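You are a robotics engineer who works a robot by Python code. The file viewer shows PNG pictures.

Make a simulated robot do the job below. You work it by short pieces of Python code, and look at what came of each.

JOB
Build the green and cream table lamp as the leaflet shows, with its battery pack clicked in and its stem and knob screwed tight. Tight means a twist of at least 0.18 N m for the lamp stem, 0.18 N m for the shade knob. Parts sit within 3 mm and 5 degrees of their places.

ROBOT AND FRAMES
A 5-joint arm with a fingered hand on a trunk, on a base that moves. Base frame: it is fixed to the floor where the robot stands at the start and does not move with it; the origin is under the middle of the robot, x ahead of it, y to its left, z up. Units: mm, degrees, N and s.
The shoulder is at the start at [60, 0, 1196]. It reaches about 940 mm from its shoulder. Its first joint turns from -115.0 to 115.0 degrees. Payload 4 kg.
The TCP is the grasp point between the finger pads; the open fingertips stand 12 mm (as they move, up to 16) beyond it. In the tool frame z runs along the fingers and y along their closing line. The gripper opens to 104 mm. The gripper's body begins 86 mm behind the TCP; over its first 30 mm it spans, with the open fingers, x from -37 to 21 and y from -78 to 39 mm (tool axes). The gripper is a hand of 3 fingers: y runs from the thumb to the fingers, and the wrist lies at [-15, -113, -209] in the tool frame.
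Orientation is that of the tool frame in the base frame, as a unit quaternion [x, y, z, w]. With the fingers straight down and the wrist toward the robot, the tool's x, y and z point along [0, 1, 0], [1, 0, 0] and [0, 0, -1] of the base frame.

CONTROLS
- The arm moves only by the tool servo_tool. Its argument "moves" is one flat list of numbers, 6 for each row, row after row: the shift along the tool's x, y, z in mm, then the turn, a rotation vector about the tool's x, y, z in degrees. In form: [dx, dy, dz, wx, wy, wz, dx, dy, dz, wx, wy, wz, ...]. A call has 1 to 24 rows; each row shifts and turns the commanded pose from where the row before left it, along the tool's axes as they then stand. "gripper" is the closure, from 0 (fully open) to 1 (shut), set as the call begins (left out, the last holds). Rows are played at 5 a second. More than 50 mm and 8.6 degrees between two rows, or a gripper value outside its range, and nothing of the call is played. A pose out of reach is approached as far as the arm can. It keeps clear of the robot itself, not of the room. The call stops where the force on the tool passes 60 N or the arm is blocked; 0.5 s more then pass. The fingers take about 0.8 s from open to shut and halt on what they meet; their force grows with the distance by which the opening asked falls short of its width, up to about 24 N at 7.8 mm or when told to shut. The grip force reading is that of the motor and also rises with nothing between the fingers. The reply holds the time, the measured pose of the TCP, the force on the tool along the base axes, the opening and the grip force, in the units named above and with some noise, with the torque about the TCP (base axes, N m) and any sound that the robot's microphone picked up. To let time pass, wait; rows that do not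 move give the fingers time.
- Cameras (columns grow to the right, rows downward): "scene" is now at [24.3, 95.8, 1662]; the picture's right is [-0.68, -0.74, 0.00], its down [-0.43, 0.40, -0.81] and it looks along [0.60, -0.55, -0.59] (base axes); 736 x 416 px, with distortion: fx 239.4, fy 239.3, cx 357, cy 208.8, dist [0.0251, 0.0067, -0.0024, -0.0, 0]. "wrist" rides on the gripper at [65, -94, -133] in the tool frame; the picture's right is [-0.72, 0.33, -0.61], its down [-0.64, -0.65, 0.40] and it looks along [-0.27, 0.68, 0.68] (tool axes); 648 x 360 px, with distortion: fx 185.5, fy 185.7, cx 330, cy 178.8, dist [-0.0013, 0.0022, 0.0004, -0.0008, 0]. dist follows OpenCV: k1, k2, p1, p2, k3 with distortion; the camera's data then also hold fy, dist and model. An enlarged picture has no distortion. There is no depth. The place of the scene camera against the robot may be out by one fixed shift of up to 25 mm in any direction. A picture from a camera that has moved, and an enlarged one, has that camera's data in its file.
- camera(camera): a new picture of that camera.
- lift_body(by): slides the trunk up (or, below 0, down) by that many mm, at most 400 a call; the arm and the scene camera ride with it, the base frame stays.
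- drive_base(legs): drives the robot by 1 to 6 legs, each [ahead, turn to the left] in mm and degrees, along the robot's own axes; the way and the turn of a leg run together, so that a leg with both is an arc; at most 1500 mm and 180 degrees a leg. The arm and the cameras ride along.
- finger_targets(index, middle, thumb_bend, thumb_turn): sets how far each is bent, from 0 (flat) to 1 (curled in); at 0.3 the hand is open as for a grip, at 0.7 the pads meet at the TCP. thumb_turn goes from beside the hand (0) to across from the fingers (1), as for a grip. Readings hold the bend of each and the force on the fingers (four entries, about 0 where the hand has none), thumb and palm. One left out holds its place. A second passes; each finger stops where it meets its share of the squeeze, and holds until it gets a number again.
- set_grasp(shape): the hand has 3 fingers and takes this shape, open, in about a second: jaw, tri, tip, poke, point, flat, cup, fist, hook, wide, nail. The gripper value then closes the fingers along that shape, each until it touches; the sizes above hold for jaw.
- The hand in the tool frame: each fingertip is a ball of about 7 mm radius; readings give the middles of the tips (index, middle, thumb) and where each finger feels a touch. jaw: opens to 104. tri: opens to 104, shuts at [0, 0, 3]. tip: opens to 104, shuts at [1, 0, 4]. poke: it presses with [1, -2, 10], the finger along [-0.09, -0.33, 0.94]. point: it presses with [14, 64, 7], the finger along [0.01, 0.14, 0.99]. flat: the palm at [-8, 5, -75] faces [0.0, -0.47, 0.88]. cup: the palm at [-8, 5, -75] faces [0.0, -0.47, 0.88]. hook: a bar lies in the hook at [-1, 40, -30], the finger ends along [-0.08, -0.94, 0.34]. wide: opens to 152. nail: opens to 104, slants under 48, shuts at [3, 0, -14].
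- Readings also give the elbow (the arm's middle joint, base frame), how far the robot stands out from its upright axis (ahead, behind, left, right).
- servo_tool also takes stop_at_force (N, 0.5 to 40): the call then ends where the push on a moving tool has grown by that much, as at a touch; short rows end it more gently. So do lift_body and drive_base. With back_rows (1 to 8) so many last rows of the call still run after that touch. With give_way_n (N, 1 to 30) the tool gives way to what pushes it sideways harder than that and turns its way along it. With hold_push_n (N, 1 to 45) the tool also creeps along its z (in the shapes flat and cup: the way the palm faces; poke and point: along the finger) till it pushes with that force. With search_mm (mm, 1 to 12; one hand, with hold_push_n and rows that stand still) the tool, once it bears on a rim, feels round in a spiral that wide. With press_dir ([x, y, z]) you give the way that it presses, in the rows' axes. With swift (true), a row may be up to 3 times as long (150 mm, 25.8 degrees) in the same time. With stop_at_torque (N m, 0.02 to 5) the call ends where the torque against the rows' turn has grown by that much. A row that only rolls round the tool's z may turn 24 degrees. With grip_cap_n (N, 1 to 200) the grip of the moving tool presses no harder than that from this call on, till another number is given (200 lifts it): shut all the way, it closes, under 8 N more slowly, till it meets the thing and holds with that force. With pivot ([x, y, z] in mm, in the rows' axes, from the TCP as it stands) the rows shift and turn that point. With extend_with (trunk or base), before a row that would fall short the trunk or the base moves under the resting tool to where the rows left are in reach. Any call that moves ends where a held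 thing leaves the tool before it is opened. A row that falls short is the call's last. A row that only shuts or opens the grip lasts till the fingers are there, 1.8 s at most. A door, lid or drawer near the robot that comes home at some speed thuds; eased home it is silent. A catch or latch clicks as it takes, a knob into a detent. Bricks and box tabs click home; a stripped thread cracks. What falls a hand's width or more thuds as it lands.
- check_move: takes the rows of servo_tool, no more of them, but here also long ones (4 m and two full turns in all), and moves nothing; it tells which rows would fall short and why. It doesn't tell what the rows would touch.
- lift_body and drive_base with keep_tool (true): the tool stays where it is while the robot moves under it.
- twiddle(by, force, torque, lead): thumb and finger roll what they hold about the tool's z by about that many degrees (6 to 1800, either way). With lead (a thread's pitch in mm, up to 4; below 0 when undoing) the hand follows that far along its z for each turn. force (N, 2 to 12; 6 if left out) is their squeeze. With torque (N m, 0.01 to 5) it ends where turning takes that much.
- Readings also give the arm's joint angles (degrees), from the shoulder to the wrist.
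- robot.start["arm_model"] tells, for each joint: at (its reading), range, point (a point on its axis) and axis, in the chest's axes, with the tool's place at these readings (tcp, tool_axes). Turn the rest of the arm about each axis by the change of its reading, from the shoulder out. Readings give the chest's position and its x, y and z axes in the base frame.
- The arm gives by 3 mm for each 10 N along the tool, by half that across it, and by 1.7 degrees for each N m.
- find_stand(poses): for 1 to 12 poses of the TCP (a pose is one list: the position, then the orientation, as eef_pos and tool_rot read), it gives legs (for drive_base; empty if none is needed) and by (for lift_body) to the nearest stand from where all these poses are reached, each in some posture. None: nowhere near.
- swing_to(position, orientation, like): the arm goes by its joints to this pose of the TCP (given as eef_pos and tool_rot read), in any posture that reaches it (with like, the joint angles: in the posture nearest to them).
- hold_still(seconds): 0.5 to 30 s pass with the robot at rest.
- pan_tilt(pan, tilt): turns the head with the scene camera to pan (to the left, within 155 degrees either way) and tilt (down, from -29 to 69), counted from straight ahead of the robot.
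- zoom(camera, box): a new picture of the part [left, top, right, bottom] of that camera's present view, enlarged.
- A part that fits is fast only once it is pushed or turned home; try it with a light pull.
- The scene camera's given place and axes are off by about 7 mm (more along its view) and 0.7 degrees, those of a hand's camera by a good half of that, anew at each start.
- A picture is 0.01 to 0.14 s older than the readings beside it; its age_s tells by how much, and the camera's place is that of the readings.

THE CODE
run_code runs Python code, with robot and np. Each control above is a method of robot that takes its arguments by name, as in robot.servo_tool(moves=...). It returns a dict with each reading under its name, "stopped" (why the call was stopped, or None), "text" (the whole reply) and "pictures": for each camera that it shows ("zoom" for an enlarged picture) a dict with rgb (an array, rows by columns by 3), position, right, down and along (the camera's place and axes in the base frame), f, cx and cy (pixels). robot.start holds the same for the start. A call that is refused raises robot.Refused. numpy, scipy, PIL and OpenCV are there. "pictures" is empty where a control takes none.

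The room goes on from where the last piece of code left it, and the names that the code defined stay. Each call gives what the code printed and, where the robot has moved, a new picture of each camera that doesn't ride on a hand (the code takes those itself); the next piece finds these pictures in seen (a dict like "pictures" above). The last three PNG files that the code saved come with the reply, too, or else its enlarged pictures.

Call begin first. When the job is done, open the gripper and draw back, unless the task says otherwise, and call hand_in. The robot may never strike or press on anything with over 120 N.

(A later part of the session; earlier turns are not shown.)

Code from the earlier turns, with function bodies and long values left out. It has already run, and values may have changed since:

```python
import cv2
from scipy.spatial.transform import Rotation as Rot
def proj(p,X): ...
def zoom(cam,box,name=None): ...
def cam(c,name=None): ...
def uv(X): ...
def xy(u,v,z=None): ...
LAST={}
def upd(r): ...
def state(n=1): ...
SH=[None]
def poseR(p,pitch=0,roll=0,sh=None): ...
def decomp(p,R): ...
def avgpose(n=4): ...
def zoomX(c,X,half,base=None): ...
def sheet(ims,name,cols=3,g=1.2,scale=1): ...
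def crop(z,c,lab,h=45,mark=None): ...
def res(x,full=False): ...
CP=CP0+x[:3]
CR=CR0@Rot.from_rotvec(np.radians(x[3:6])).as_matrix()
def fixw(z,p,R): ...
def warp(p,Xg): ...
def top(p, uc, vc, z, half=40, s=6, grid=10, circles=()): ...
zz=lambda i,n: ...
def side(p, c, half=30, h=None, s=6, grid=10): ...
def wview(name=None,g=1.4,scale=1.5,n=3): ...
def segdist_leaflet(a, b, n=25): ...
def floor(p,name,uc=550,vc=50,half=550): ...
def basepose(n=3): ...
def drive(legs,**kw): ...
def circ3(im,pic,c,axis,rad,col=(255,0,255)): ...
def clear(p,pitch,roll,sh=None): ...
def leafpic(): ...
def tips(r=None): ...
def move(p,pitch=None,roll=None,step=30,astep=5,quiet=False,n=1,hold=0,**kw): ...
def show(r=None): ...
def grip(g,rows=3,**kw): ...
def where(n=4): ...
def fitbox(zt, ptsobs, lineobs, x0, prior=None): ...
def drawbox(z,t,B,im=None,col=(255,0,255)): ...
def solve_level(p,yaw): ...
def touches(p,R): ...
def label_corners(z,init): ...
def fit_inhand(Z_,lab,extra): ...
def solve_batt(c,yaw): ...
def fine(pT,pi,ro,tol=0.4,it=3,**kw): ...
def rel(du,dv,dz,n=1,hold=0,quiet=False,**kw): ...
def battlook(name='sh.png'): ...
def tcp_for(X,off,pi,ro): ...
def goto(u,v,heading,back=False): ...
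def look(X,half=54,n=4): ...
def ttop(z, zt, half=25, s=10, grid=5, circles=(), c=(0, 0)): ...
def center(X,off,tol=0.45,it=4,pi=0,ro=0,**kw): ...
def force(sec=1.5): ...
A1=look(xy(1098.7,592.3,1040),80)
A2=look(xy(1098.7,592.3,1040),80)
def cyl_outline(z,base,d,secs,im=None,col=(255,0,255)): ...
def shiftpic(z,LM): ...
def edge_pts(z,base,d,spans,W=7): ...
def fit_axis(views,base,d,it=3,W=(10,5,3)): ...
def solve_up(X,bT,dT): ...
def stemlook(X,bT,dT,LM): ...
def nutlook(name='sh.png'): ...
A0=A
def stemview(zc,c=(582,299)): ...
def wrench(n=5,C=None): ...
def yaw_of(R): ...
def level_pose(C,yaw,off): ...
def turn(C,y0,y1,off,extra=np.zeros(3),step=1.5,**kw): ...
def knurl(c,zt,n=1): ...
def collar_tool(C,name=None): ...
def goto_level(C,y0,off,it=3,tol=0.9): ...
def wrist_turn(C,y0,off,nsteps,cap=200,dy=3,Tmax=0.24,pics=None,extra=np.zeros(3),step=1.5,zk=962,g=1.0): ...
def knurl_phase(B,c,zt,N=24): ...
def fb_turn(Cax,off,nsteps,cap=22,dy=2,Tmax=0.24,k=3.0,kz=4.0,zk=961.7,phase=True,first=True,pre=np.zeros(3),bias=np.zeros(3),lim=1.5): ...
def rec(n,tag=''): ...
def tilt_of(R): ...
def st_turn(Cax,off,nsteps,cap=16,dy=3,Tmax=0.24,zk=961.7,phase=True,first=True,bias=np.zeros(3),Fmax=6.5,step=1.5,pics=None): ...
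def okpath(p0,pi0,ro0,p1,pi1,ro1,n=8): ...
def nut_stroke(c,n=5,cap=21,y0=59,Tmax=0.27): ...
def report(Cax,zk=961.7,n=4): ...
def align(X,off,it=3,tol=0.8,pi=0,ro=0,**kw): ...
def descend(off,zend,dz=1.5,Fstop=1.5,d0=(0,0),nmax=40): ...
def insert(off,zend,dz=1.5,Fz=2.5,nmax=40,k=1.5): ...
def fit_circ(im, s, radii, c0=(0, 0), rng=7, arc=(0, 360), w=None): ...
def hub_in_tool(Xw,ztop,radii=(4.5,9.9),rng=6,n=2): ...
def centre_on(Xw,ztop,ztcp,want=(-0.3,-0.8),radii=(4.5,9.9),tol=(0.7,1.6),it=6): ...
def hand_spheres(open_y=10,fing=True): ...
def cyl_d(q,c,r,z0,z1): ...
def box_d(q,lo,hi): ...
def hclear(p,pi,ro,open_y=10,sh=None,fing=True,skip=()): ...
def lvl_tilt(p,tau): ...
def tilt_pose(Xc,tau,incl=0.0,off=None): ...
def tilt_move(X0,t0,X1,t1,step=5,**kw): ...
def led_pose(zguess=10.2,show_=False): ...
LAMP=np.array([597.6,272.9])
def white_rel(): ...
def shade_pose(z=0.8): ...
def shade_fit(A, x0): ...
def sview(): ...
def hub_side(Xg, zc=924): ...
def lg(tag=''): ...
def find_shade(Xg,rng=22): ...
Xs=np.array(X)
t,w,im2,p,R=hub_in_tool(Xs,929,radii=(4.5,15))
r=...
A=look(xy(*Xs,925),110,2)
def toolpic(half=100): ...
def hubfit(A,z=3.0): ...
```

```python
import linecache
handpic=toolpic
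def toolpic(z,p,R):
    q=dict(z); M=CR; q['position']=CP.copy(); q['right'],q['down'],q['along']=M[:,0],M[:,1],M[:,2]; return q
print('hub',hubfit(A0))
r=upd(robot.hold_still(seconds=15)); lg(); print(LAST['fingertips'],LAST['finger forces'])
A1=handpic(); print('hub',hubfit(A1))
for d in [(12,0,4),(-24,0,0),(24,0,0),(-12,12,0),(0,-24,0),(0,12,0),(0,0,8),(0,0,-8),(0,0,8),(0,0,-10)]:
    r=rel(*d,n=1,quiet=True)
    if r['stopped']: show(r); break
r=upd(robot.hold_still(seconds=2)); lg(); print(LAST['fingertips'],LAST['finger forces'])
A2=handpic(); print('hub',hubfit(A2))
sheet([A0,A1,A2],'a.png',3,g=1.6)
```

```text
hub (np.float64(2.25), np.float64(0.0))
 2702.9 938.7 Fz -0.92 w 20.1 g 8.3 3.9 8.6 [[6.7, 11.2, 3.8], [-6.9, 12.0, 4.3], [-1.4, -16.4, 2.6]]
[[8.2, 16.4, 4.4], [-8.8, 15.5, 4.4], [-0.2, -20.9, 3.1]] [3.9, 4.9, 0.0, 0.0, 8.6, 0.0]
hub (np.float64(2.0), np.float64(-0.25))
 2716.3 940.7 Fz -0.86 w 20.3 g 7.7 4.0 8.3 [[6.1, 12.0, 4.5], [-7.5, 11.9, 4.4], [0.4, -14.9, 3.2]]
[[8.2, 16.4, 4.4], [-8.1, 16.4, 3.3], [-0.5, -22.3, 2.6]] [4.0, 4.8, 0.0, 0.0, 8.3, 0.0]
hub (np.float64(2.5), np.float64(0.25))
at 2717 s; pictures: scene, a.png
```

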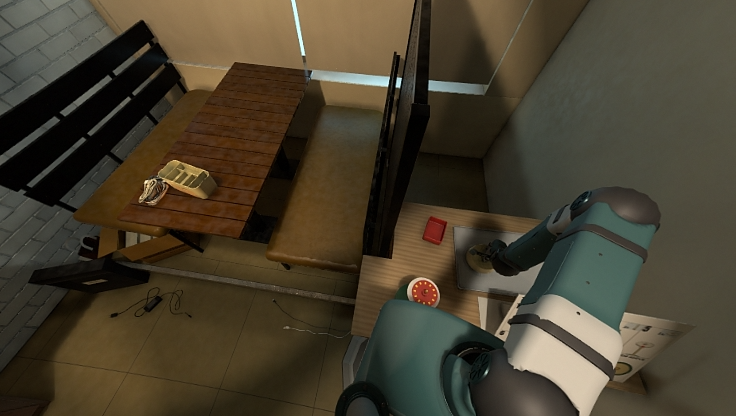

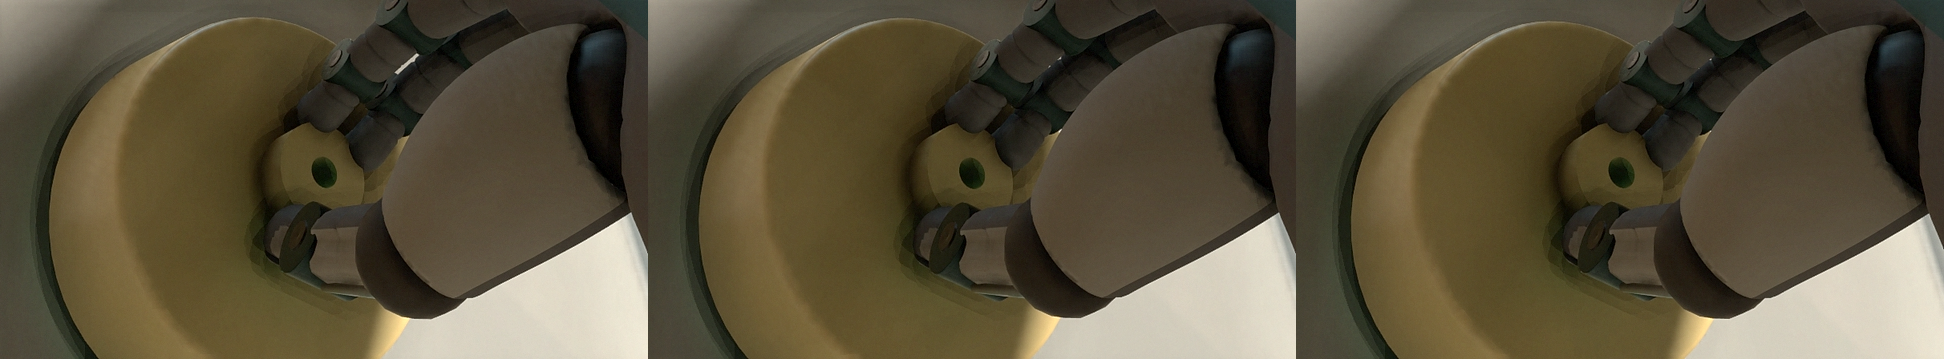

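```python
q,F=descend(np.zeros(3),929,dz=1.5,Fstop=1.6)
lg(); print(LAST['fingertips'])
r=upd(robot.servo_tool(moves=[0.]*6*6,gripper=1.0,grip_cap_n=3)); lg(); print(LAST['fingertips'],LAST['finger forces'])
r=upd(robot.servo_tool(moves=[0.]*6*10,hold_push_n=4)); lg(); print(LAST['fingertips'],LAST['finger forces'],np.round(decomp(*state(2)),1))
A3=handpic(); print('hub',hubfit(A3)); lg()
sheet([A2,A3],'a.png',2,g=1.6)
```

```text
[878.7 494.8 939.3] [-0.5  0.3 -0.7] [4.0, 4.9, 0.0, 0.0, 8.2, 0.0] None 
[877.4 495.6 937.9] [-0.3 -0.2 -0.9] [4.1, 4.7, 0.1, 0.0, 8.3, 0.0] None 
[878.6 495.3 936.9] [-0.2  0.1 -0.9] [4.8, 4.4, 0.0, 0.0, 7.8, 0.0] None 
[877.8 496.1 934.6] [-0.1 -0.1 -1.4] [4.8, 4.3, 0.0, 0.1, 8.0, 0.1] None 
[878.6 494.4 935. ] [ 0.4  0.2 -0.9] [4.7, 4.3, 0.0, 0.0, 8.1, 0.1] None 
[879.2 494.6 931.1] [-0.3 -0.1 -0.9] [3.8, 4.1, 0.0, 0.0, 8.3, 0.1] None 
[878.1 494.6 932.3] [0.1 0.1 1.2] [4.0, 4.3, 0.0, 0.0, 9.0, 0.1] None 
[878.1 494.7 932.1] [ 0.4 -0.7  5.5] [3.9, 4.5, 0.0, 0.0, 12.2, 0.1] None 
 2728.6 932.1 Fz 5.48 w 21.6 g 8.2 3.9 12.2 [[7.6, 11.1, 4.2], [-7.1, 11.6, 2.6], [1.6, -17.8, 4.9]]
[[10.3, 16.0, 4.7], [-9.5, 16.3, 3.3], [-0.3, -20.7, 2.7]]
 2729.9 932.3 Fz 5.57 w 21.6 g 3.7 2.8 9.4 [[7.2, 11.5, 4.7], [-5.8, 10.8, 4.3], [1.0, -19.8, 7.0]]
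[[9.1, 16.2, 4.1], [-7.8, 17.3, 3.8], [-0.2, -21.4, 3.0]] [2.8, 2.2, 0.0, 0.0, 9.4, 0.0]
 2732.1 932.3 Fz 3.19 w 22.2 g 3.2 2.8 5.8 [[6.9, 13.0, 4.6], [-5.6, 11.5, 4.3], [1.3, -19.0, 6.0]]
[[9.1, 16.2, 4.1], [-7.8, 17.3, 3.8], [-0.2, -21.4, 3.0]] [2.8, 2.2, 0.0, 0.0, 5.8, 0.1] [22.3  0.9  0. ]
hub (np.float64(2.25), np.float64(0.0))
 2733.6 932.3 Fz 3.11 w 22.2 g 2.8 2.6 6.0 [[7.3, 11.6, 3.8], [-5.9, 10.6, 3.9], [2.6, -18.4, 6.0]]
at 2734 s; pictures: scene, a.png
```

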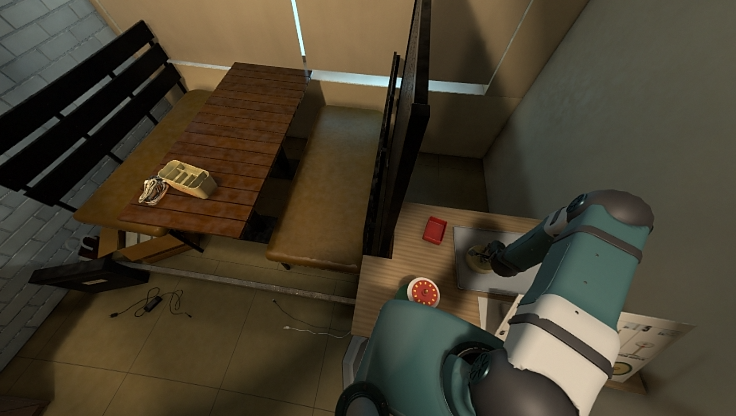

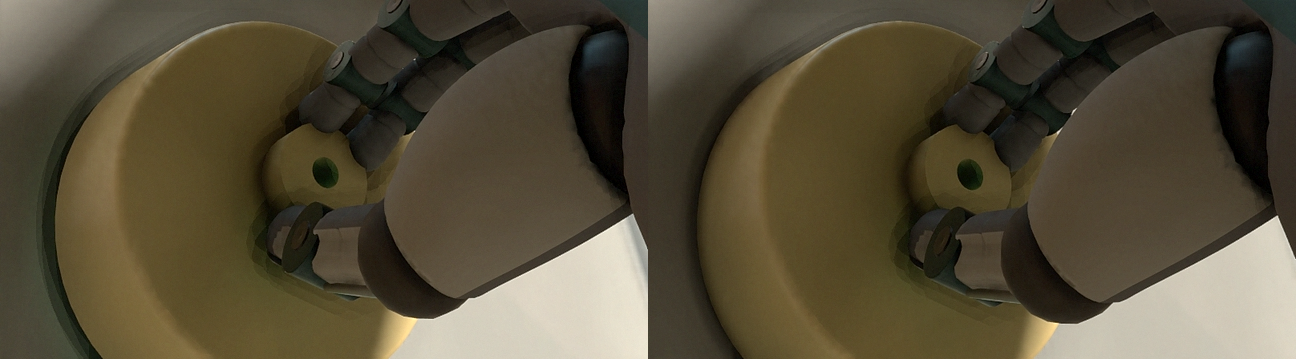

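```python
r=upd(robot.servo_tool(moves=[0.]*6*8,gripper=1.0,grip_cap_n=8.5,hold_push_n=2)); lg(); print(LAST['fingertips'],LAST['finger forces'])
for k in range(4):
    r=rel(0,0,2.5,n=2,quiet=True); lg(str(r['stopped']))
    if r['stopped']: break
F=force(1); print(F,LAST['fingertips'],LAST['finger forces'])
B0=handpic(); print('hub',hubfit(B0))
if F[2]<-0.6:
    r=move(xy(880,555,950),0.9,0,step=5); F=force(1); print(F,LAST['fingertips'],LAST['finger forces'])
    if F[2]<-0.6 and not r['stopped']:
        drive([[-110,0]]); F=force(1); print(F,LAST['fingertips'],LAST['finger forces'],uv(np.array(LAST['eef_pos'])))
B1=handpic(); print('hub',hubfit(B1))
sheet([B0,B1],'a.png',2,g=1.6)
```

```text
2735.7 931.8 Fz 1.39 w 20.1 g 8.7 4.5 10.6 [[7.2, 10.6, 3.5], [-6.9, 11.1, 4.3], [1.2, -16.8, 5.5]]
[[9.1, 16.2, 4.1], [-8.8, 15.9, 3.8], [0.6, -21.1, 3.3]] [4.5, 4.2, 0.0, 0.1, 10.6, 0.0]
None 2736.8 932.4 Fz 0 w 19.3 g 8.7 4.1 8.3 [[7.9, 10.8, 4.2], [-6.9, 10.8, 4.5], [0.5, -15.8, 2.9]]
None 2738.1 934.1 Fz 0 w 19.3 g 8.7 4.1 8.2 [[7.3, 11.0, 4.3], [-6.8, 10.7, 3.7], [0.1, -15.6, 3.2]]
None 2739.3 937.0 Fz 0 w 19.3 g 8.9 4.1 8.3 [[6.7, 10.8, 3.8], [-6.8, 10.9, 4.1], [0.1, -16.2, 3.1]]
None 2740.5 940.1 Fz 0 w 19.6 g 8.6 4.0 8.5 [[7.0, 11.0, 4.1], [-6.8, 12.2, 3.7], [-1.7, -15.9, 3.0]]
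[ 0.2 -0.1 -0.9] [[9.1, 16.2, 4.1], [-8.8, 15.9, 3.8], [-1.2, -20.5, 2.2]] [4.5, 4.6, 0.1, 0.0, 8.6, 0.0]
hub (np.float64(2.0), np.float64(0.0))
t=2745.5 stop=None uvz=[879.4 556.8 950.5] az/p/r=[25.6  0.9  0. ] F=[-0.1, 0.2, -0.9] T=[-0.01, 0.0, 0.01] w=20.2 g=8.4 ff=[4.7, 5.6, 0.0, 0.0, 9.1, 0.0] {'touch': [[6.8, 11.9, 3.2], [-6.7, 11.2, 3.8], [0.3, -15.9, 3.2]], 'stops so far': 1}
[-0.1  0.3 -0.7] [[10.0, 16.0, 3.9], [-7.7, 16.7, 4.1], [-0.3, -20.8, 2.5]] [3.7, 5.3, 0.1, 0.1, 8.4, 0.0]
drive None 1.3s [ 590.7  -97.3 1463.2] 74.3 sh [ 607.   -39.5 1463.2] {'touch': [[6.0, 12.7, 4.3], [-6.6, 11.6, 3.4], [1.3, -15.3, 3.1]], 'stops so far': 1}
[-0.3  0.1 -1. ] [[9.4, 17.0, 4.6], [-9.1, 15.8, 3.9], [0.1, -20.8, 2.2]] [3.8, 4.1, 0.0, 0.1, 8.2, 0.0] [850.6 448.3 950.9]
hub (np.float64(2.25), np.float64(0.0))
at 2751 s; pictures: scene, a.png
```

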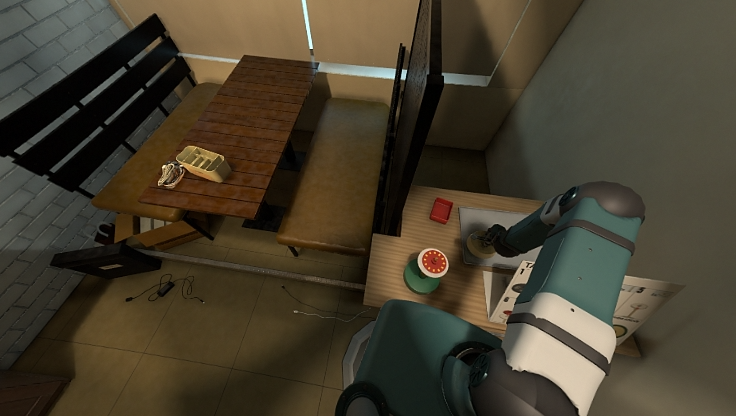

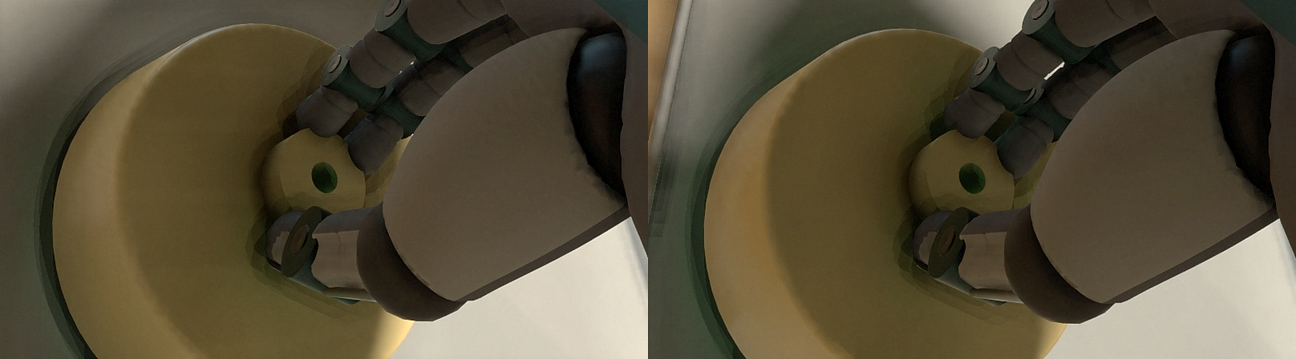

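```python
BOX=None
def fixedpic():
    global BOX
    p,R=state(1)
    if BOX is None:
        b=cam('wrist'); q=toolpic(b,None,None); u_,v_=proj(q,np.array([0,0,15.]))[0]; BOX=[int(u_-110),int(v_-61),int(u_+110),int(v_+61)]
    return fixw(zoom('wrist',BOX),p,R)
C0=fixedpic()
r=move(xy(875,555,950),0.9,0,step=5); F=force(1); print(F,LAST['fingertips'],LAST['finger forces'])
C1=fixedpic()
print(clear(xy(845,448,950),0.9,0,SH[0]+xy(-30,-106,0)))
if F[2]<-0.6 and not r['stopped']:
    drive([[-110,0]]); F=force(1); print(F,LAST['fingertips'],LAST['finger forces'],uv(np.array(LAST['eef_pos'])))
C2=fixedpic()
sheet([C0,C1,C2],'a.png',3,g=1.6)
```

```text
t=2756.7 stop=None uvz=[874.2 553.6 950.6] az/p/r=[27.9  0.9 -0.1] F=[0.9, 0.3, -1.3] T=[-0.01, -0.03, 0.01] w=20.0 g=8.6 ff=[4.6, 4.9, 0.1, 0.1, 8.9, 0.1] {'touch': [[7.4, 11.9, 4.0], [-7.1, 10.8, 4.8], [0.1, -15.2, 3.2]], 'stops so far': 1}
[-0.1  0.  -0.9] [[8.6, 16.1, 3.9], [-9.1, 15.8, 3.9], [0.1, -20.8, 2.2]] [4.6, 5.0, 0.0, 0.0, 8.7, 0.1]
11.969739966313362
drive None 1.8s [ 560.9 -202.5 1464.2] 74.3 sh [ 577.2 -144.7 1464.2] {'touch': [[7.2, 12.3, 3.3], [-7.2, 10.7, 3.6], [-1.7, -15.8, 2.9]], 'stops so far': 1}
[-0.1  0.1 -1. ] [[8.6, 16.1, 3.9], [-9.1, 15.8, 3.9], [0.1, -20.8, 2.2]] [4.6, 4.8, 0.1, 0.1, 8.8, 0.0] [843.9 447.7 948.8]
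at 2763 s; pictures: scene, a.png
```

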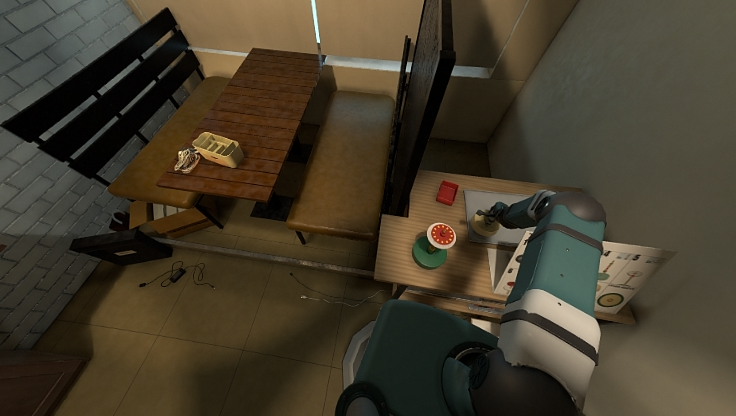

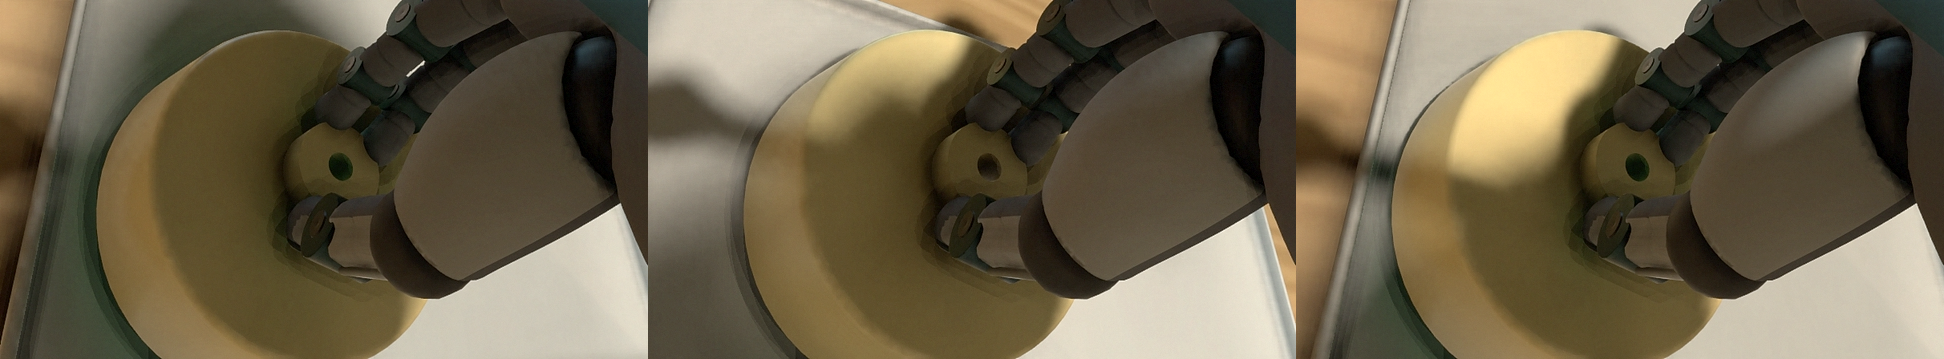

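```python
def held():
    F=force(0.5); ff=LAST['finger forces']; ok=F[2]<-0.45 and min(ff[0],ff[1])>1.5 and ff[4]>4
    print('held',ok,F,ff,LAST['width'],LAST['touch'] if 'touch' in LAST else None); return ok
ok=True
for P in [(815,448,985),(745,400,1000),(725,350,1100),(700,300,1192)]:
    print(clear(xy(*P),0.9,0))
    r=move(xy(*P),0.9,0,step=8); ok=held()
    if not ok or r['stopped']: break
C3=fixedpic()
W=cam('wrist'); 
sheet([C2,C3,W['rgb']],'a.png',3,g=1.5)
```

```text
37.464428849740244
t=2765.2 stop=None uvz=[815.2 448.3 985.4] az/p/r=[30.3  1.2  0.3] F=[-0.3, 0.0, -1.1] T=[0.0, 0.02, -0.02] w=20.0 g=8.1 ff=[4.6, 4.8, 0.1, 0.0, 8.8, 0.0] {'touch': [[6.7, 12.1, 4.4], [-7.5, 11.0, 3.5], [0.6, -15.3, 2.7]], 'stops so far': 1}
held True [ 0.3 -0.1 -0.8] [4.6, 5.1, 0.0, 0.1, 8.8, 0.1] 20.0 [[6.4, 11.6, 3.2], [-7.3, 11.3, 4.3], [1.3, -15.7, 2.8]]
73.40455357960974
t=2768.6 stop=None uvz=[ 743.4  399.3 1001.5] az/p/r=[34.9  1.   0. ] F=[-0.7, 0.2, -1.3] T=[-0.02, 0.01, -0.01] w=20.0 g=8.4 ff=[4.7, 4.8, 0.1, 0.1, 8.8, 0.1] {'touch': [[6.4, 12.3, 3.5], [-7.6, 10.6, 4.0], [0.0, -15.8, 3.2]], 'stops so far': 1}
held True [-0.1  0.3 -0.6] [4.7, 4.8, 0.0, 0.0, 8.8, 0.0] 20.0 [[6.6, 12.0, 3.7], [-7.0, 10.8, 3.5], [-0.1, -15.8, 3.2]]
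83.86914521596779
t=2773.0 stop=None uvz=[ 725.8  350.3 1098.4] az/p/r=[35.1  0.8 -0.2] F=[0.1, -0.3, -0.4] T=[-0.01, 0.0, -0.05] w=19.8 g=8.7 ff=[4.6, 5.0, 0.0, 0.1, 8.7, 0.0] {'touch': [[6.8, 11.6, 3.6], [-7.0, 10.7, 3.8], [0.2, -14.8, 3.3]], 'stops so far': 1}
held True [-0.  -0.2 -1. ] [4.6, 5.0, 0.1, 0.0, 8.7, 0.0] 19.8 [[6.9, 12.4, 4.5], [-6.9, 10.7, 4.1], [0.2, -16.0, 3.4]]
152.89190369557855
t=2777.2 stop=None uvz=[ 698.5  299.7 1192.8] az/p/r=[36.3  0.9 -0.2] F=[-0.8, -0.3, -0.5] T=[-0.04, -0.02, 0.0] w=19.8 g=8.4 ff=[4.8, 4.9, 0.0, 0.0, 8.6, 0.0] {'touch': [[6.8, 11.2, 3.9], [-6.6, 11.8, 4.6], [-0.5, -16.6, 3.1]], 'stops so far': 1}
held True [ 0.1 -0.  -1.2] [4.7, 4.9, 0.0, 0.0, 8.6, 0.1] 19.8 [[8.5, 11.8, 4.2], [-7.5, 11.4, 3.7], [0.8, -16.5, 3.0]]
at 2778 s; pictures: scene, a.png
```

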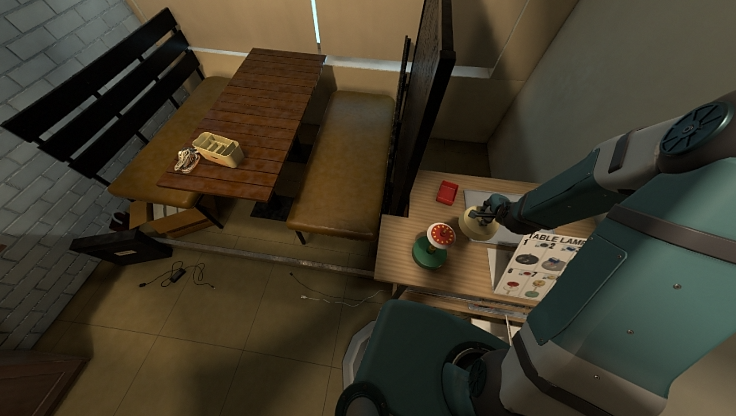

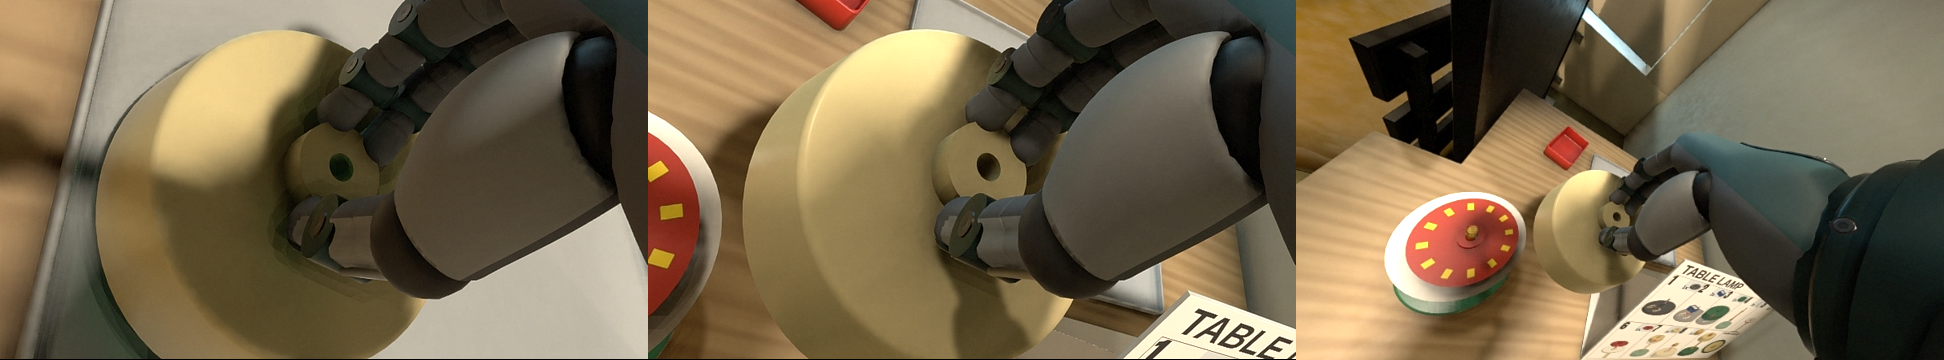

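```python
print(LAMP)
ims=[]
for P in [None,(655,285,1186),(625,278,1184)]:
    if P: 
        r=move(xy(*P),0.9,0,step=6); 
        if not held(): break
    A=look(xy(LAMP[0],LAMP[1],1115),54,3)
    ims.append(top(A,LAMP[0],LAMP[1],1124.5,20,9,5,circles=[(LAMP[0],LAMP[1],3.75)]))
    ims.append(top(A,LAMP[0],LAMP[1],1102.5,20,9,5,circles=[(LAMP[0],LAMP[1],9.9)]))
sheet(ims,'a.png',4,g=1.2)
```

```text
[597.6 272.9]
t=2782.2 stop=None uvz=[ 656.4  285.7 1186.6] az/p/r=[41.2  0.9  0. ] F=[0.3, -0.5, -1.5] T=[0.03, 0.02, -0.01] w=19.8 g=8.7 ff=[4.7, 4.9, 0.0, 0.0, 8.8, 0.0] {'touch': [[6.9, 11.7, 4.3], [-7.1, 10.6, 4.8], [1.1, -16.1, 3.1]], 'stops so far': 1}
held True [-0.1 -0.2 -1. ] [4.6, 4.9, 0.1, 0.0, 8.7, 0.1] 19.8 [[7.0, 12.1, 4.1], [-7.3, 11.0, 3.5], [-0.2, -15.7, 3.3]]
t=2786.3 stop=None uvz=[ 623.6  277.1 1183.7] az/p/r=[45.2  1.   0.2] F=[0.3, -0.6, -0.9] T=[-0.03, 0.04, 0.0] w=19.8 g=8.4 ff=[4.6, 4.9, 0.1, 0.0, 8.7, 0.0] {'touch': [[6.6, 11.4, 3.8], [-7.5, 11.0, 3.5], [0.8, -16.6, 3.3]], 'stops so far': 1}
held True [ 0.2 -0.1 -0.6] [4.6, 5.0, 0.0, 0.0, 8.7, 0.1] 19.8 [[7.3, 11.7, 3.9], [-6.9, 10.9, 3.7], [1.2, -16.8, 3.1]]
at 2788 s; pictures: scene, a.png
```

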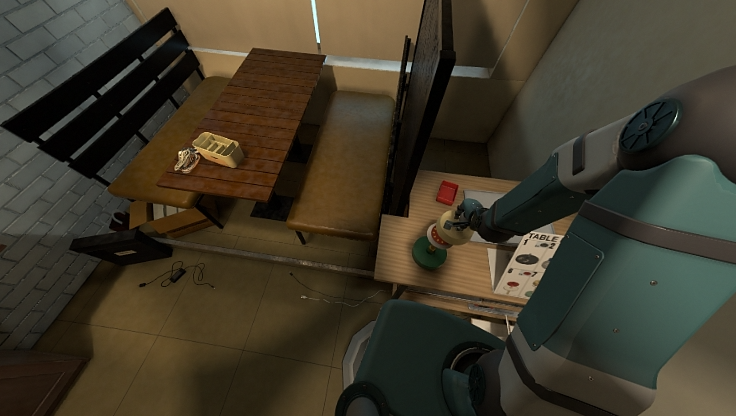

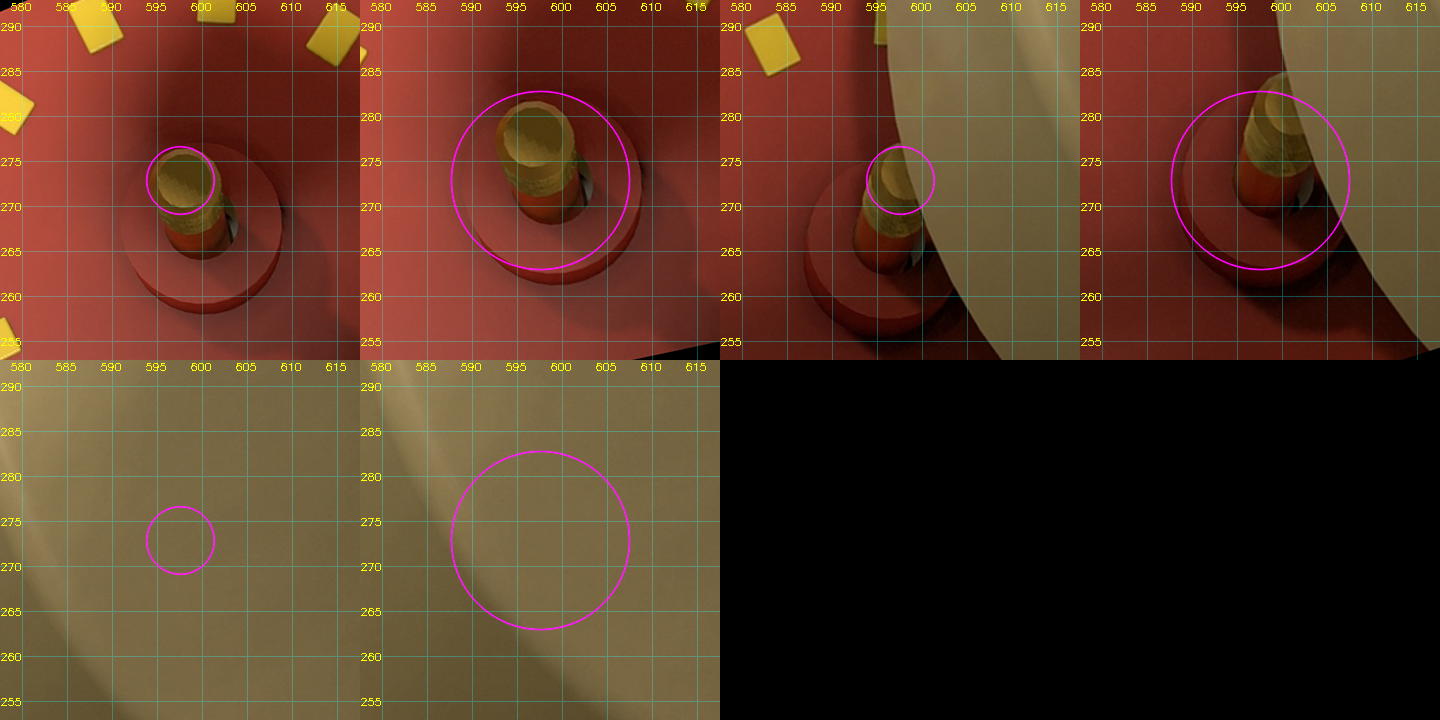

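```python
from scipy.optimize import minimize
def shade_score(q,g,x,geo,draw=None):
    gx,gy=g; Rm=Rot.from_rotvec(np.radians([x[3],x[4],0])).as_matrix(); t=np.array(x[:3]); tot=0
    for (rr,zz,a0,a1,w) in [(4.5,0,0,360,0.7),(15,0,-30,30,0.3),(geo[0],geo[1],35,85,1),(geo[2],geo[3],-75,5,1.5)]:
        th=np.radians(np.linspace(a0,a1,60)); P=t+(Rm@np.c_[rr*np.cos(th),rr*np.sin(th),np.full_like(th,zz)].T).T
        uvp=np.array(proj(q,P)); T=np.gradient(uvp,axis=0); N=np.c_[T[:,1],-T[:,0]]; N/=np.linalg.norm(N,axis=1)[:,None]
        U=uvp[:,0].astype(np.float32)[None]; V=uvp[:,1].astype(np.float32)[None]
        ex=cv2.remap(gx,U,V,cv2.INTER_LINEAR)[0]; ey=cv2.remap(gy,U,V,cv2.INTER_LINEAR)[0]
        tot+=w*np.sqrt(np.linalg.norm(ex*N[:,:1]+ey*N[:,1:],axis=1)).mean()
        if draw is not None:
            for a in uvp[::2]: cv2.circle(draw,(int(round(a[0])),int(round(a[1]))),1,(255,0,255),-1)
    return tot
def grads(A,s):
    g=cv2.GaussianBlur(A['rgb'].astype(np.float32),(0,0),s); return cv2.Sobel(g,cv2.CV_32F,1,0),cv2.Sobel(g,cv2.CV_32F,0,1)
q=toolpic(A3,None,None); x0=np.array([2.25,0,3.2,0,0.]); geo=np.array([53.5,10.5,58,45.])
# calibrate radii on the picture taken while it stood on the tray
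R3=poseR(xy(878,494,932),0.9,0); dn=R3.T@[0,0,-1.]; x0[3]=-np.degrees(dn[1]); x0[4]=np.degrees(dn[0]); print(x0)
for s in (4,1.5):
    g=grads(A3,s); res=minimize(lambda v:-shade_score(q,g,x0,[v[0],geo[1],v[1],geo[3]]),[geo[0],geo[2]],method='Nelder-Mead'); geo[[0,2]]=res.x
print(geo); d1=A3['rgb'].copy(); shade_score(q,g,x0,geo,d1)
C4=fixedpic(); q=toolpic(C4,None,None); x=x0.copy()
for s in (4,1.5):
    g=grads(C4,s); res=minimize(lambda v:-shade_score(q,g,[v[0],v[1],3.6,v[2],v[3]],geo),x[[0,1,3,4]],method='Nelder-Mead',options=dict(initial_simplex=x[[0,1,3,4]]+np.vstack([np.zeros(4),np.eye(4)]))); x[[0,1,3,4]]=res.x; x[2]=3.6
print(x); d2=C4['rgb'].copy(); shade_score(q,g,x,geo,d2); xs=x.copy()
sheet([d1,d2],'a.png',2,g=1.4)
```

```text
[2.2 0.  3.2 0.9 0. ]
[53.6 10.5 60.5 45. ]
[ 2.3  0.3  3.6  0.6 -0.4]
at 2789 s; pictures: scene, a.png
```

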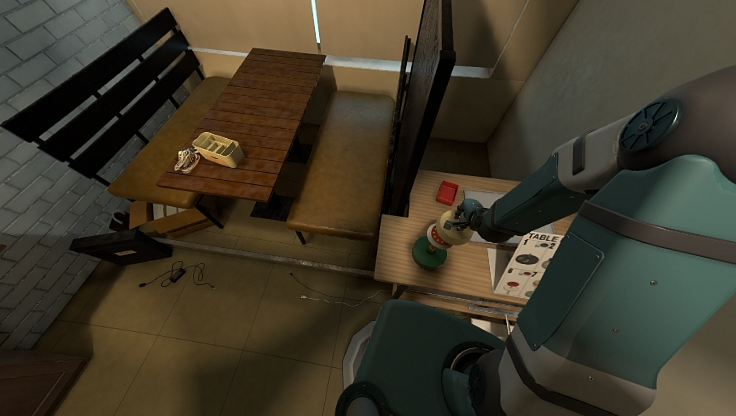

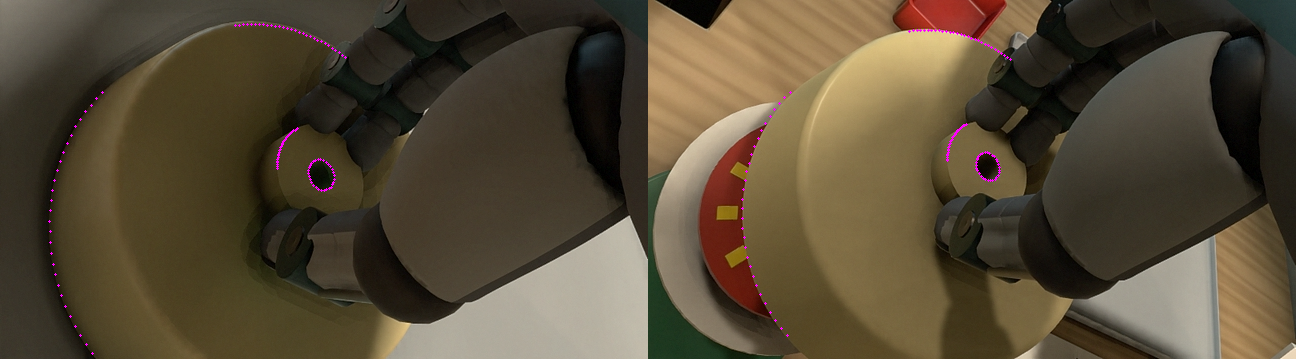

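```python
offS=np.array([2.2,0.0,16.0]); L=np.array([598.4,272.8])
p,R=align(xy(L[0],L[1],1164),offS,pi=1.2,ro=0); held()
r=move(tcp_for(xy(L[0],L[1],1131),offS,1.2,0),1.2,0,step=4,stop_at_force=2); held()
p,R=align(xy(L[0],L[1],1129),offS,pi=1.2,ro=0,tol=0.7,it=4); held()
C5=fixedpic(); A=look(xy(L[0],L[1],1140),54,2)
Z=zoomX('scene',xy(L[0],L[1],1100),45)
sheet([C5,A,Z],'a.png',3,g=1.3)
```

```text
at [ 598.8  273.5 1163.8] [48.2  1.5  0.1]
held True [ 0.3  0.  -0.9] [4.3, 3.9, 0.0, 0.0, 8.1, 0.1] 20.9 [[7.6, 10.6, 4.2], [-6.4, 10.9, 4.6], [1.1, -15.3, 2.8]]
t=2799.2 stop=None uvz=[ 600.8  271.2 1147. ] az/p/r=[48.3  1.   0.1] F=[-0.1, -0.4, -1.1] T=[-0.03, 0.02, -0.01] w=21.1 g=8.6 ff=[4.0, 4.3, 0.1, 0.0, 8.4, 0.0] {'touch': [[8.0, 11.4, 4.8], [-7.3, 10.8, 4.2], [0.9, -15.9, 3.7]], 'stops so far': 1}
held True [-0.2  0.1 -1. ] [4.1, 4.4, 0.1, 0.0, 8.5, 0.0] 21.1 [[8.2, 10.7, 4.1], [-7.1, 11.2, 3.8], [1.2, -16.1, 2.9]]
at [ 600.3  272.6 1129.5] [47.9  1.3 -0.5]
held True [-0.3  0.2 -0.9] [4.7, 4.1, 0.0, 0.1, 7.9, 0.0] 19.2 [[6.9, 11.9, 4.4], [-7.2, 10.7, 4.5], [1.3, -14.7, 2.5]]
at 2815 s; pictures: scene
```

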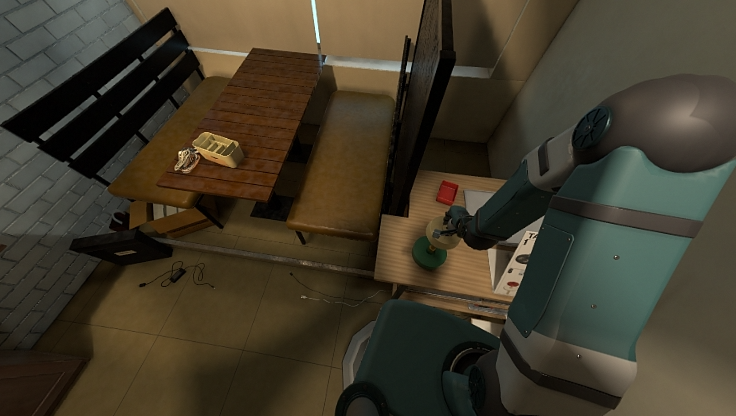

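```python
for k in range(4):
    p,R=state(2); e=np.array([L[0],L[1],0])-uv(p+R@offS); print(uv(p+R@offS))
    if np.abs(e[:2]).max()<0.7: break
    rel(e[0]*0.6,e[1]*0.6,0,n=1,quiet=True)
q,F=insert(offS,1119,dz=1.2,Fz=1.2,nmax=14)
C5=fixedpic(); A=look(xy(L[0],L[1],1135),54,2)
sheet([C5,A],'a.png',2,g=1.3)
```

```text
[ 600.3  272.6 1129.5]
[ 600.3  272.6 1129.5]
[ 599.2  273.2 1129.7]
[ 597.2  273.6 1130.2]
[ 598.3  271.2 1127.7] [-0.1 -0.  -0.8] [4.1, 3.7, 0.1, 0.0, 7.8, 0.1] None 
[ 597.5  272.7 1126.3] [ 0.1  0.1 -0.9] [4.7, 3.7, 0.1, 0.0, 7.7, 0.1] None 
[ 598.2  272.2 1126.3] [ 0.3  0.3 -1.1] [4.8, 3.9, 0.1, 0.0, 8.1, 0.0] None 
[ 598.7  272.2 1124.6] [-0.1 -0.3 -0.9] [4.8, 4.0, 0.0, 0.0, 8.2, 0.0] None 
[ 597.   274.  1124.3] [-0.1  0.  -0.9] [4.8, 4.0, 0.0, 0.0, 8.1, 0.0] None 
[ 598.   272.5 1123.1] [-0.1  1.5  1.5] [5.6, 4.5, 0.0, 0.0, 7.9, 0.0] None 
[ 597.1  273.  1123.9] [-0.2 -0.3 -1. ] [4.8, 4.0, 0.0, 0.1, 8.2, 0.0] None 
[ 596.9  273.2 1121.5] [ 0.1  0.1 -0.9] [5.0, 4.0, 0.0, 0.0, 8.2, 0.1] None 
[ 597.5  273.2 1119.8] [-0.  -0.2 -0.7] [5.0, 3.9, 0.0, 0.0, 8.3, 0.1] None 
[ 598.1  273.8 1117.7] [ 0.6  0.7 -0.8] [5.4, 5.2, 0.0, 0.0, 8.3, 0.0] None
at 2840 s; pictures: scene, a.png
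```

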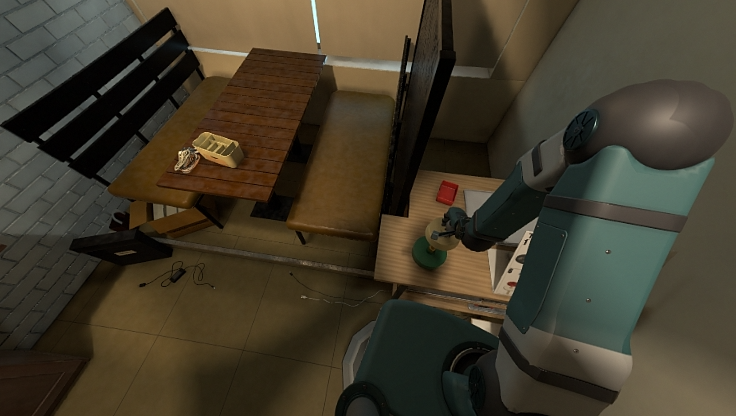

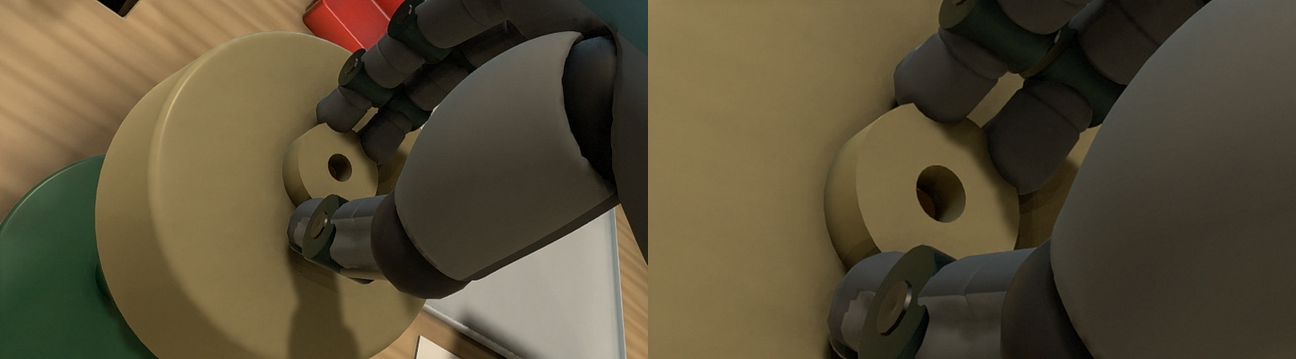

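```python
q,F=insert(offS,1098,dz=1.5,Fz=2.0,nmax=22)
C5=fixedpic(); A=look(xy(L[0],L[1],1118),54,2)
sheet([C5,A],'a.png',2,g=1.3)
```

```text
[ 597.3  274.4 1116.7] [ 0.5 -0.5 -1.2] [5.3, 4.1, 0.1, 0.1, 8.8, 0.0] None 
[ 598.6  273.4 1115.7] [ 0.2 -0.3 -0.9] [5.2, 4.2, 0.0, 0.1, 8.6, 0.0] None 
[ 597.6  274.5 1114. ] [ 0.2 -0.1 -0.5] [6.0, 3.5, 0.1, 0.0, 8.4, 0.0] None 
[ 597.3  275.4 1112.3] [ 0.5 -0.5 -0.7] [5.9, 3.6, 0.0, 0.0, 8.3, 0.0] None 
[ 597.8  273.7 1110.8] [ 0.1  0.5 -1.3] [5.5, 3.8, 0.0, 0.0, 8.1, 0.0] None 
[ 597.5  273.8 1110.1] [-0.   0.3 -1. ] [5.6, 3.9, 0.0, 0.1, 8.1, 0.0] None 
[ 598.4  273.6 1108.4] [ 0.4  0.2 -0.9] [5.6, 4.0, 0.0, 0.1, 8.2, 0.0] None 
[ 598.4  273.9 1107.1] [ 0.8  0.2 -1.1] [4.4, 4.1, 0.0, 0.1, 8.1, 0.1] None 
[ 597.6  273.9 1105.8] [ 0.1 -0.2 -0.9] [4.5, 4.1, 0.0, 0.0, 8.1, 0.0] None 
[ 597.3  274.9 1104.5] [ 0.9 -0.6 -0.5] [4.6, 4.0, 0.1, 0.0, 8.4, 0.1] None 
[ 598.2  274.7 1104. ] [ 0.7 -0.7 -0.4] [4.6, 3.7, 0.0, 0.1, 8.4, 0.1] None 
[ 597.9  273.8 1100.7] [ 0.4  0.2 -0.9] [4.9, 4.0, 0.0, 0.0, 7.9, 0.0] None 
[ 599.3  274.7 1099.9] [ 0.4  0.5 -0.2] [4.9, 3.9, 0.0, 0.0, 8.0, 0.0] None 
[ 599.2  274.8 1099.7] [-0.4 -0.2  2.7] [4.9, 4.5, 0.1, 0.0, 9.0, 0.0] None 
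[ 599.2  274.8 1099.7] [-0.1 -0.3  2.6] [4.9, 4.6, 0.0, 0.1, 9.0, 0.1] None 
[ 599.3  274.9 1099.7] [-0.3 -0.5  3. ] [4.9, 4.6, 0.0, 0.0, 9.0, 0.0] None
at 2865 s; pictures: scene, a.png
```

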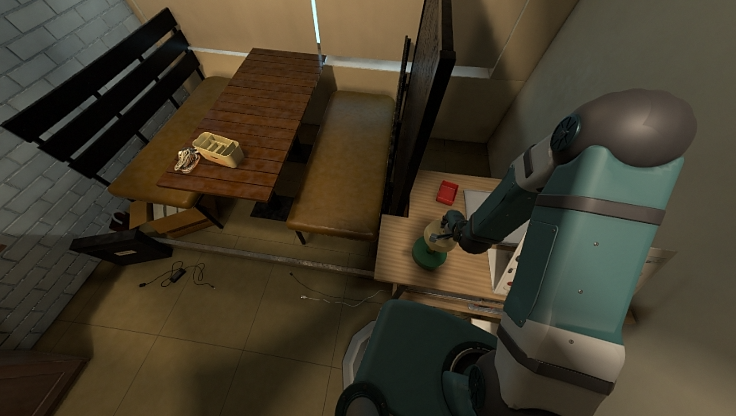

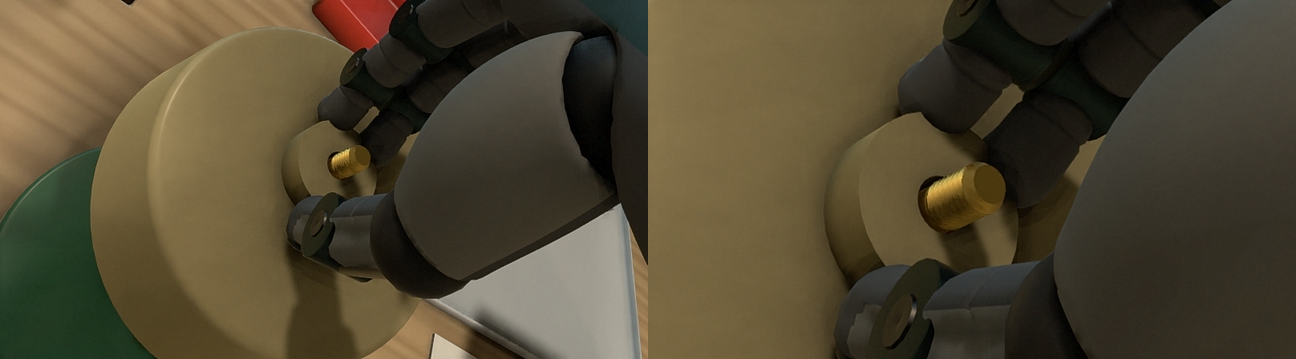

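```python
rel(0,0,0.8,quiet=True); print(force(0.5))
grip(0.6,rows=4); print(force(0.5))
r=rel(0,0,30,n=6,stop_at_force=3)
grip(0.3,rows=3)
A=look(xy(L[0],L[1],1115),54,3)
im1=top(A,L[0],L[1],1124.5,20,9,5,circles=[(L[0],L[1],3.75)]); im2=top(A,L[0],L[1],1112.5,20,9,5,circles=[(L[0],L[1],15),(L[0],L[1],4.5)])
im3=side(A,xy(L[0],L[1],1115),20,20,9,5)
r=move(xy(690,290,1170),0,0,step=15)
B=look(xy(L[0],L[1],1080),120,2)
sheet([im1,im2,im3],'a.png',3,g=1.2); sheet([B],'b.png',1,g=1.2)
```

```text
[-0.1 -0.6  3. ]
t=2868.9 stop=None uvz=[ 600.7  273.4 1114.4] az/p/r=[48.3  1.2 -0.2] F=[0.1, -0.5, 0.1] T=[-0.02, 0.0, 0.0] w=44.1 g=0.1 ff=[0.1, 0.3, 0.0, 0.0, 0.9, 0.1] {'mean force': [-0.19, 0.0, 1.5], 'touch': [None, None, [3.7, -37.1, 11.6]], 'stops so far': 1}
[-0.2 -0.1  1.2]
t=2871.7 stop=None uvz=[ 601.2  272.3 1144.3] az/p/r=[48.3  1.2 -0.2] F=[-0.7, -0.2, -0.4] T=[0.0, -0.02, 0.01] w=41.8 g=0.0 ff=[0.0, 0.0, 0.0, 0.0, 0.0, 0.1] {'stops so far': 1}
t=2872.8 stop=None uvz=[ 601.2  272.2 1144.2] az/p/r=[48.3  1.2 -0.2] F=[0.1, 0.1, -1.0] T=[0.03, -0.02, -0.01] w=73.6 g=0.0 ff=[0.1, 0.1, 0.0, 0.0, 0.0, 0.0] {'mean force': [-0.04, -0.14, -0.12], 'stops so far': 1}
t=2877.2 stop=None uvz=[ 690.6  291.7 1171. ] az/p/r=[37.1 -0.2 -0. ] F=[0.6, -0.5, -0.9] T=[0.01, 0.01, 0.01] w=73.6 g=0.0 ff=[0.1, 0.0, 0.1, 0.0, 0.0, 0.1] {'stops so far': 1}
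at 2878 s; pictures: scene, a.png, b.png
```

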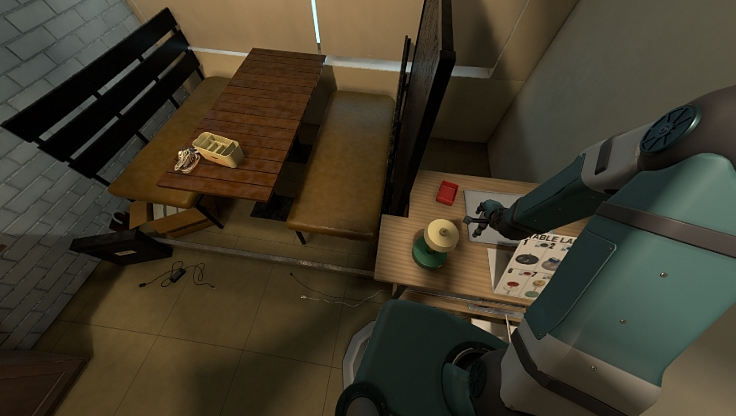

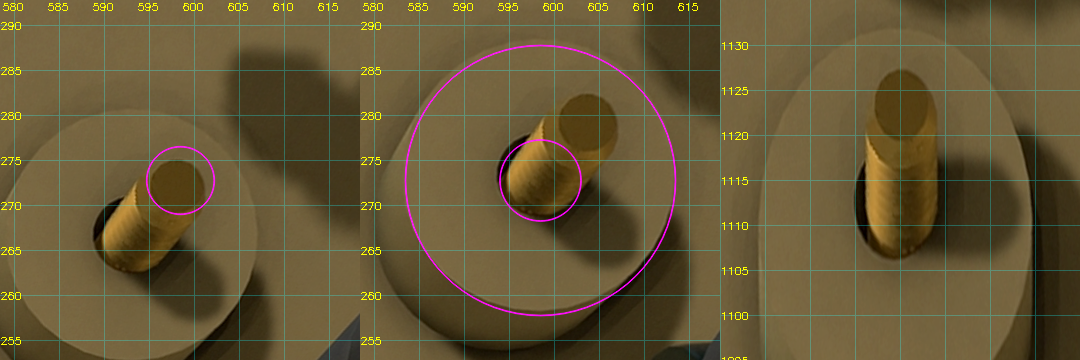

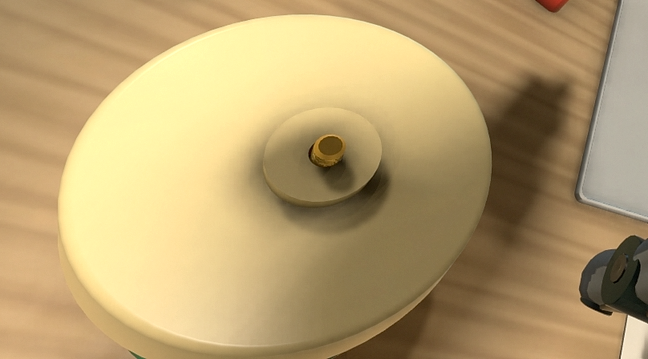

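```python
r=move(xy(700,240,1200),0,0,step=20)
W=cam('wrist')
Z=zoomX('wrist',xy(960,230,990),150)
S=cam('scene')
sheet([W,Z if Z is not None else W],'a.png',2,g=1.1)
```

```text
t=2879.9 stop=None uvz=[ 699.8  237.8 1198.7] az/p/r=[33.5  0.4  0. ] F=[-0.4, 0.7, 0.1] T=[0.01, -0.04, -0.03] w=73.6 g=0.0 ff=[0.0, 0.0, 0.0, 0.1, 0.1, 0.0] {'stops so far': 1}
at 2880 s; pictures: scene, a.png
```

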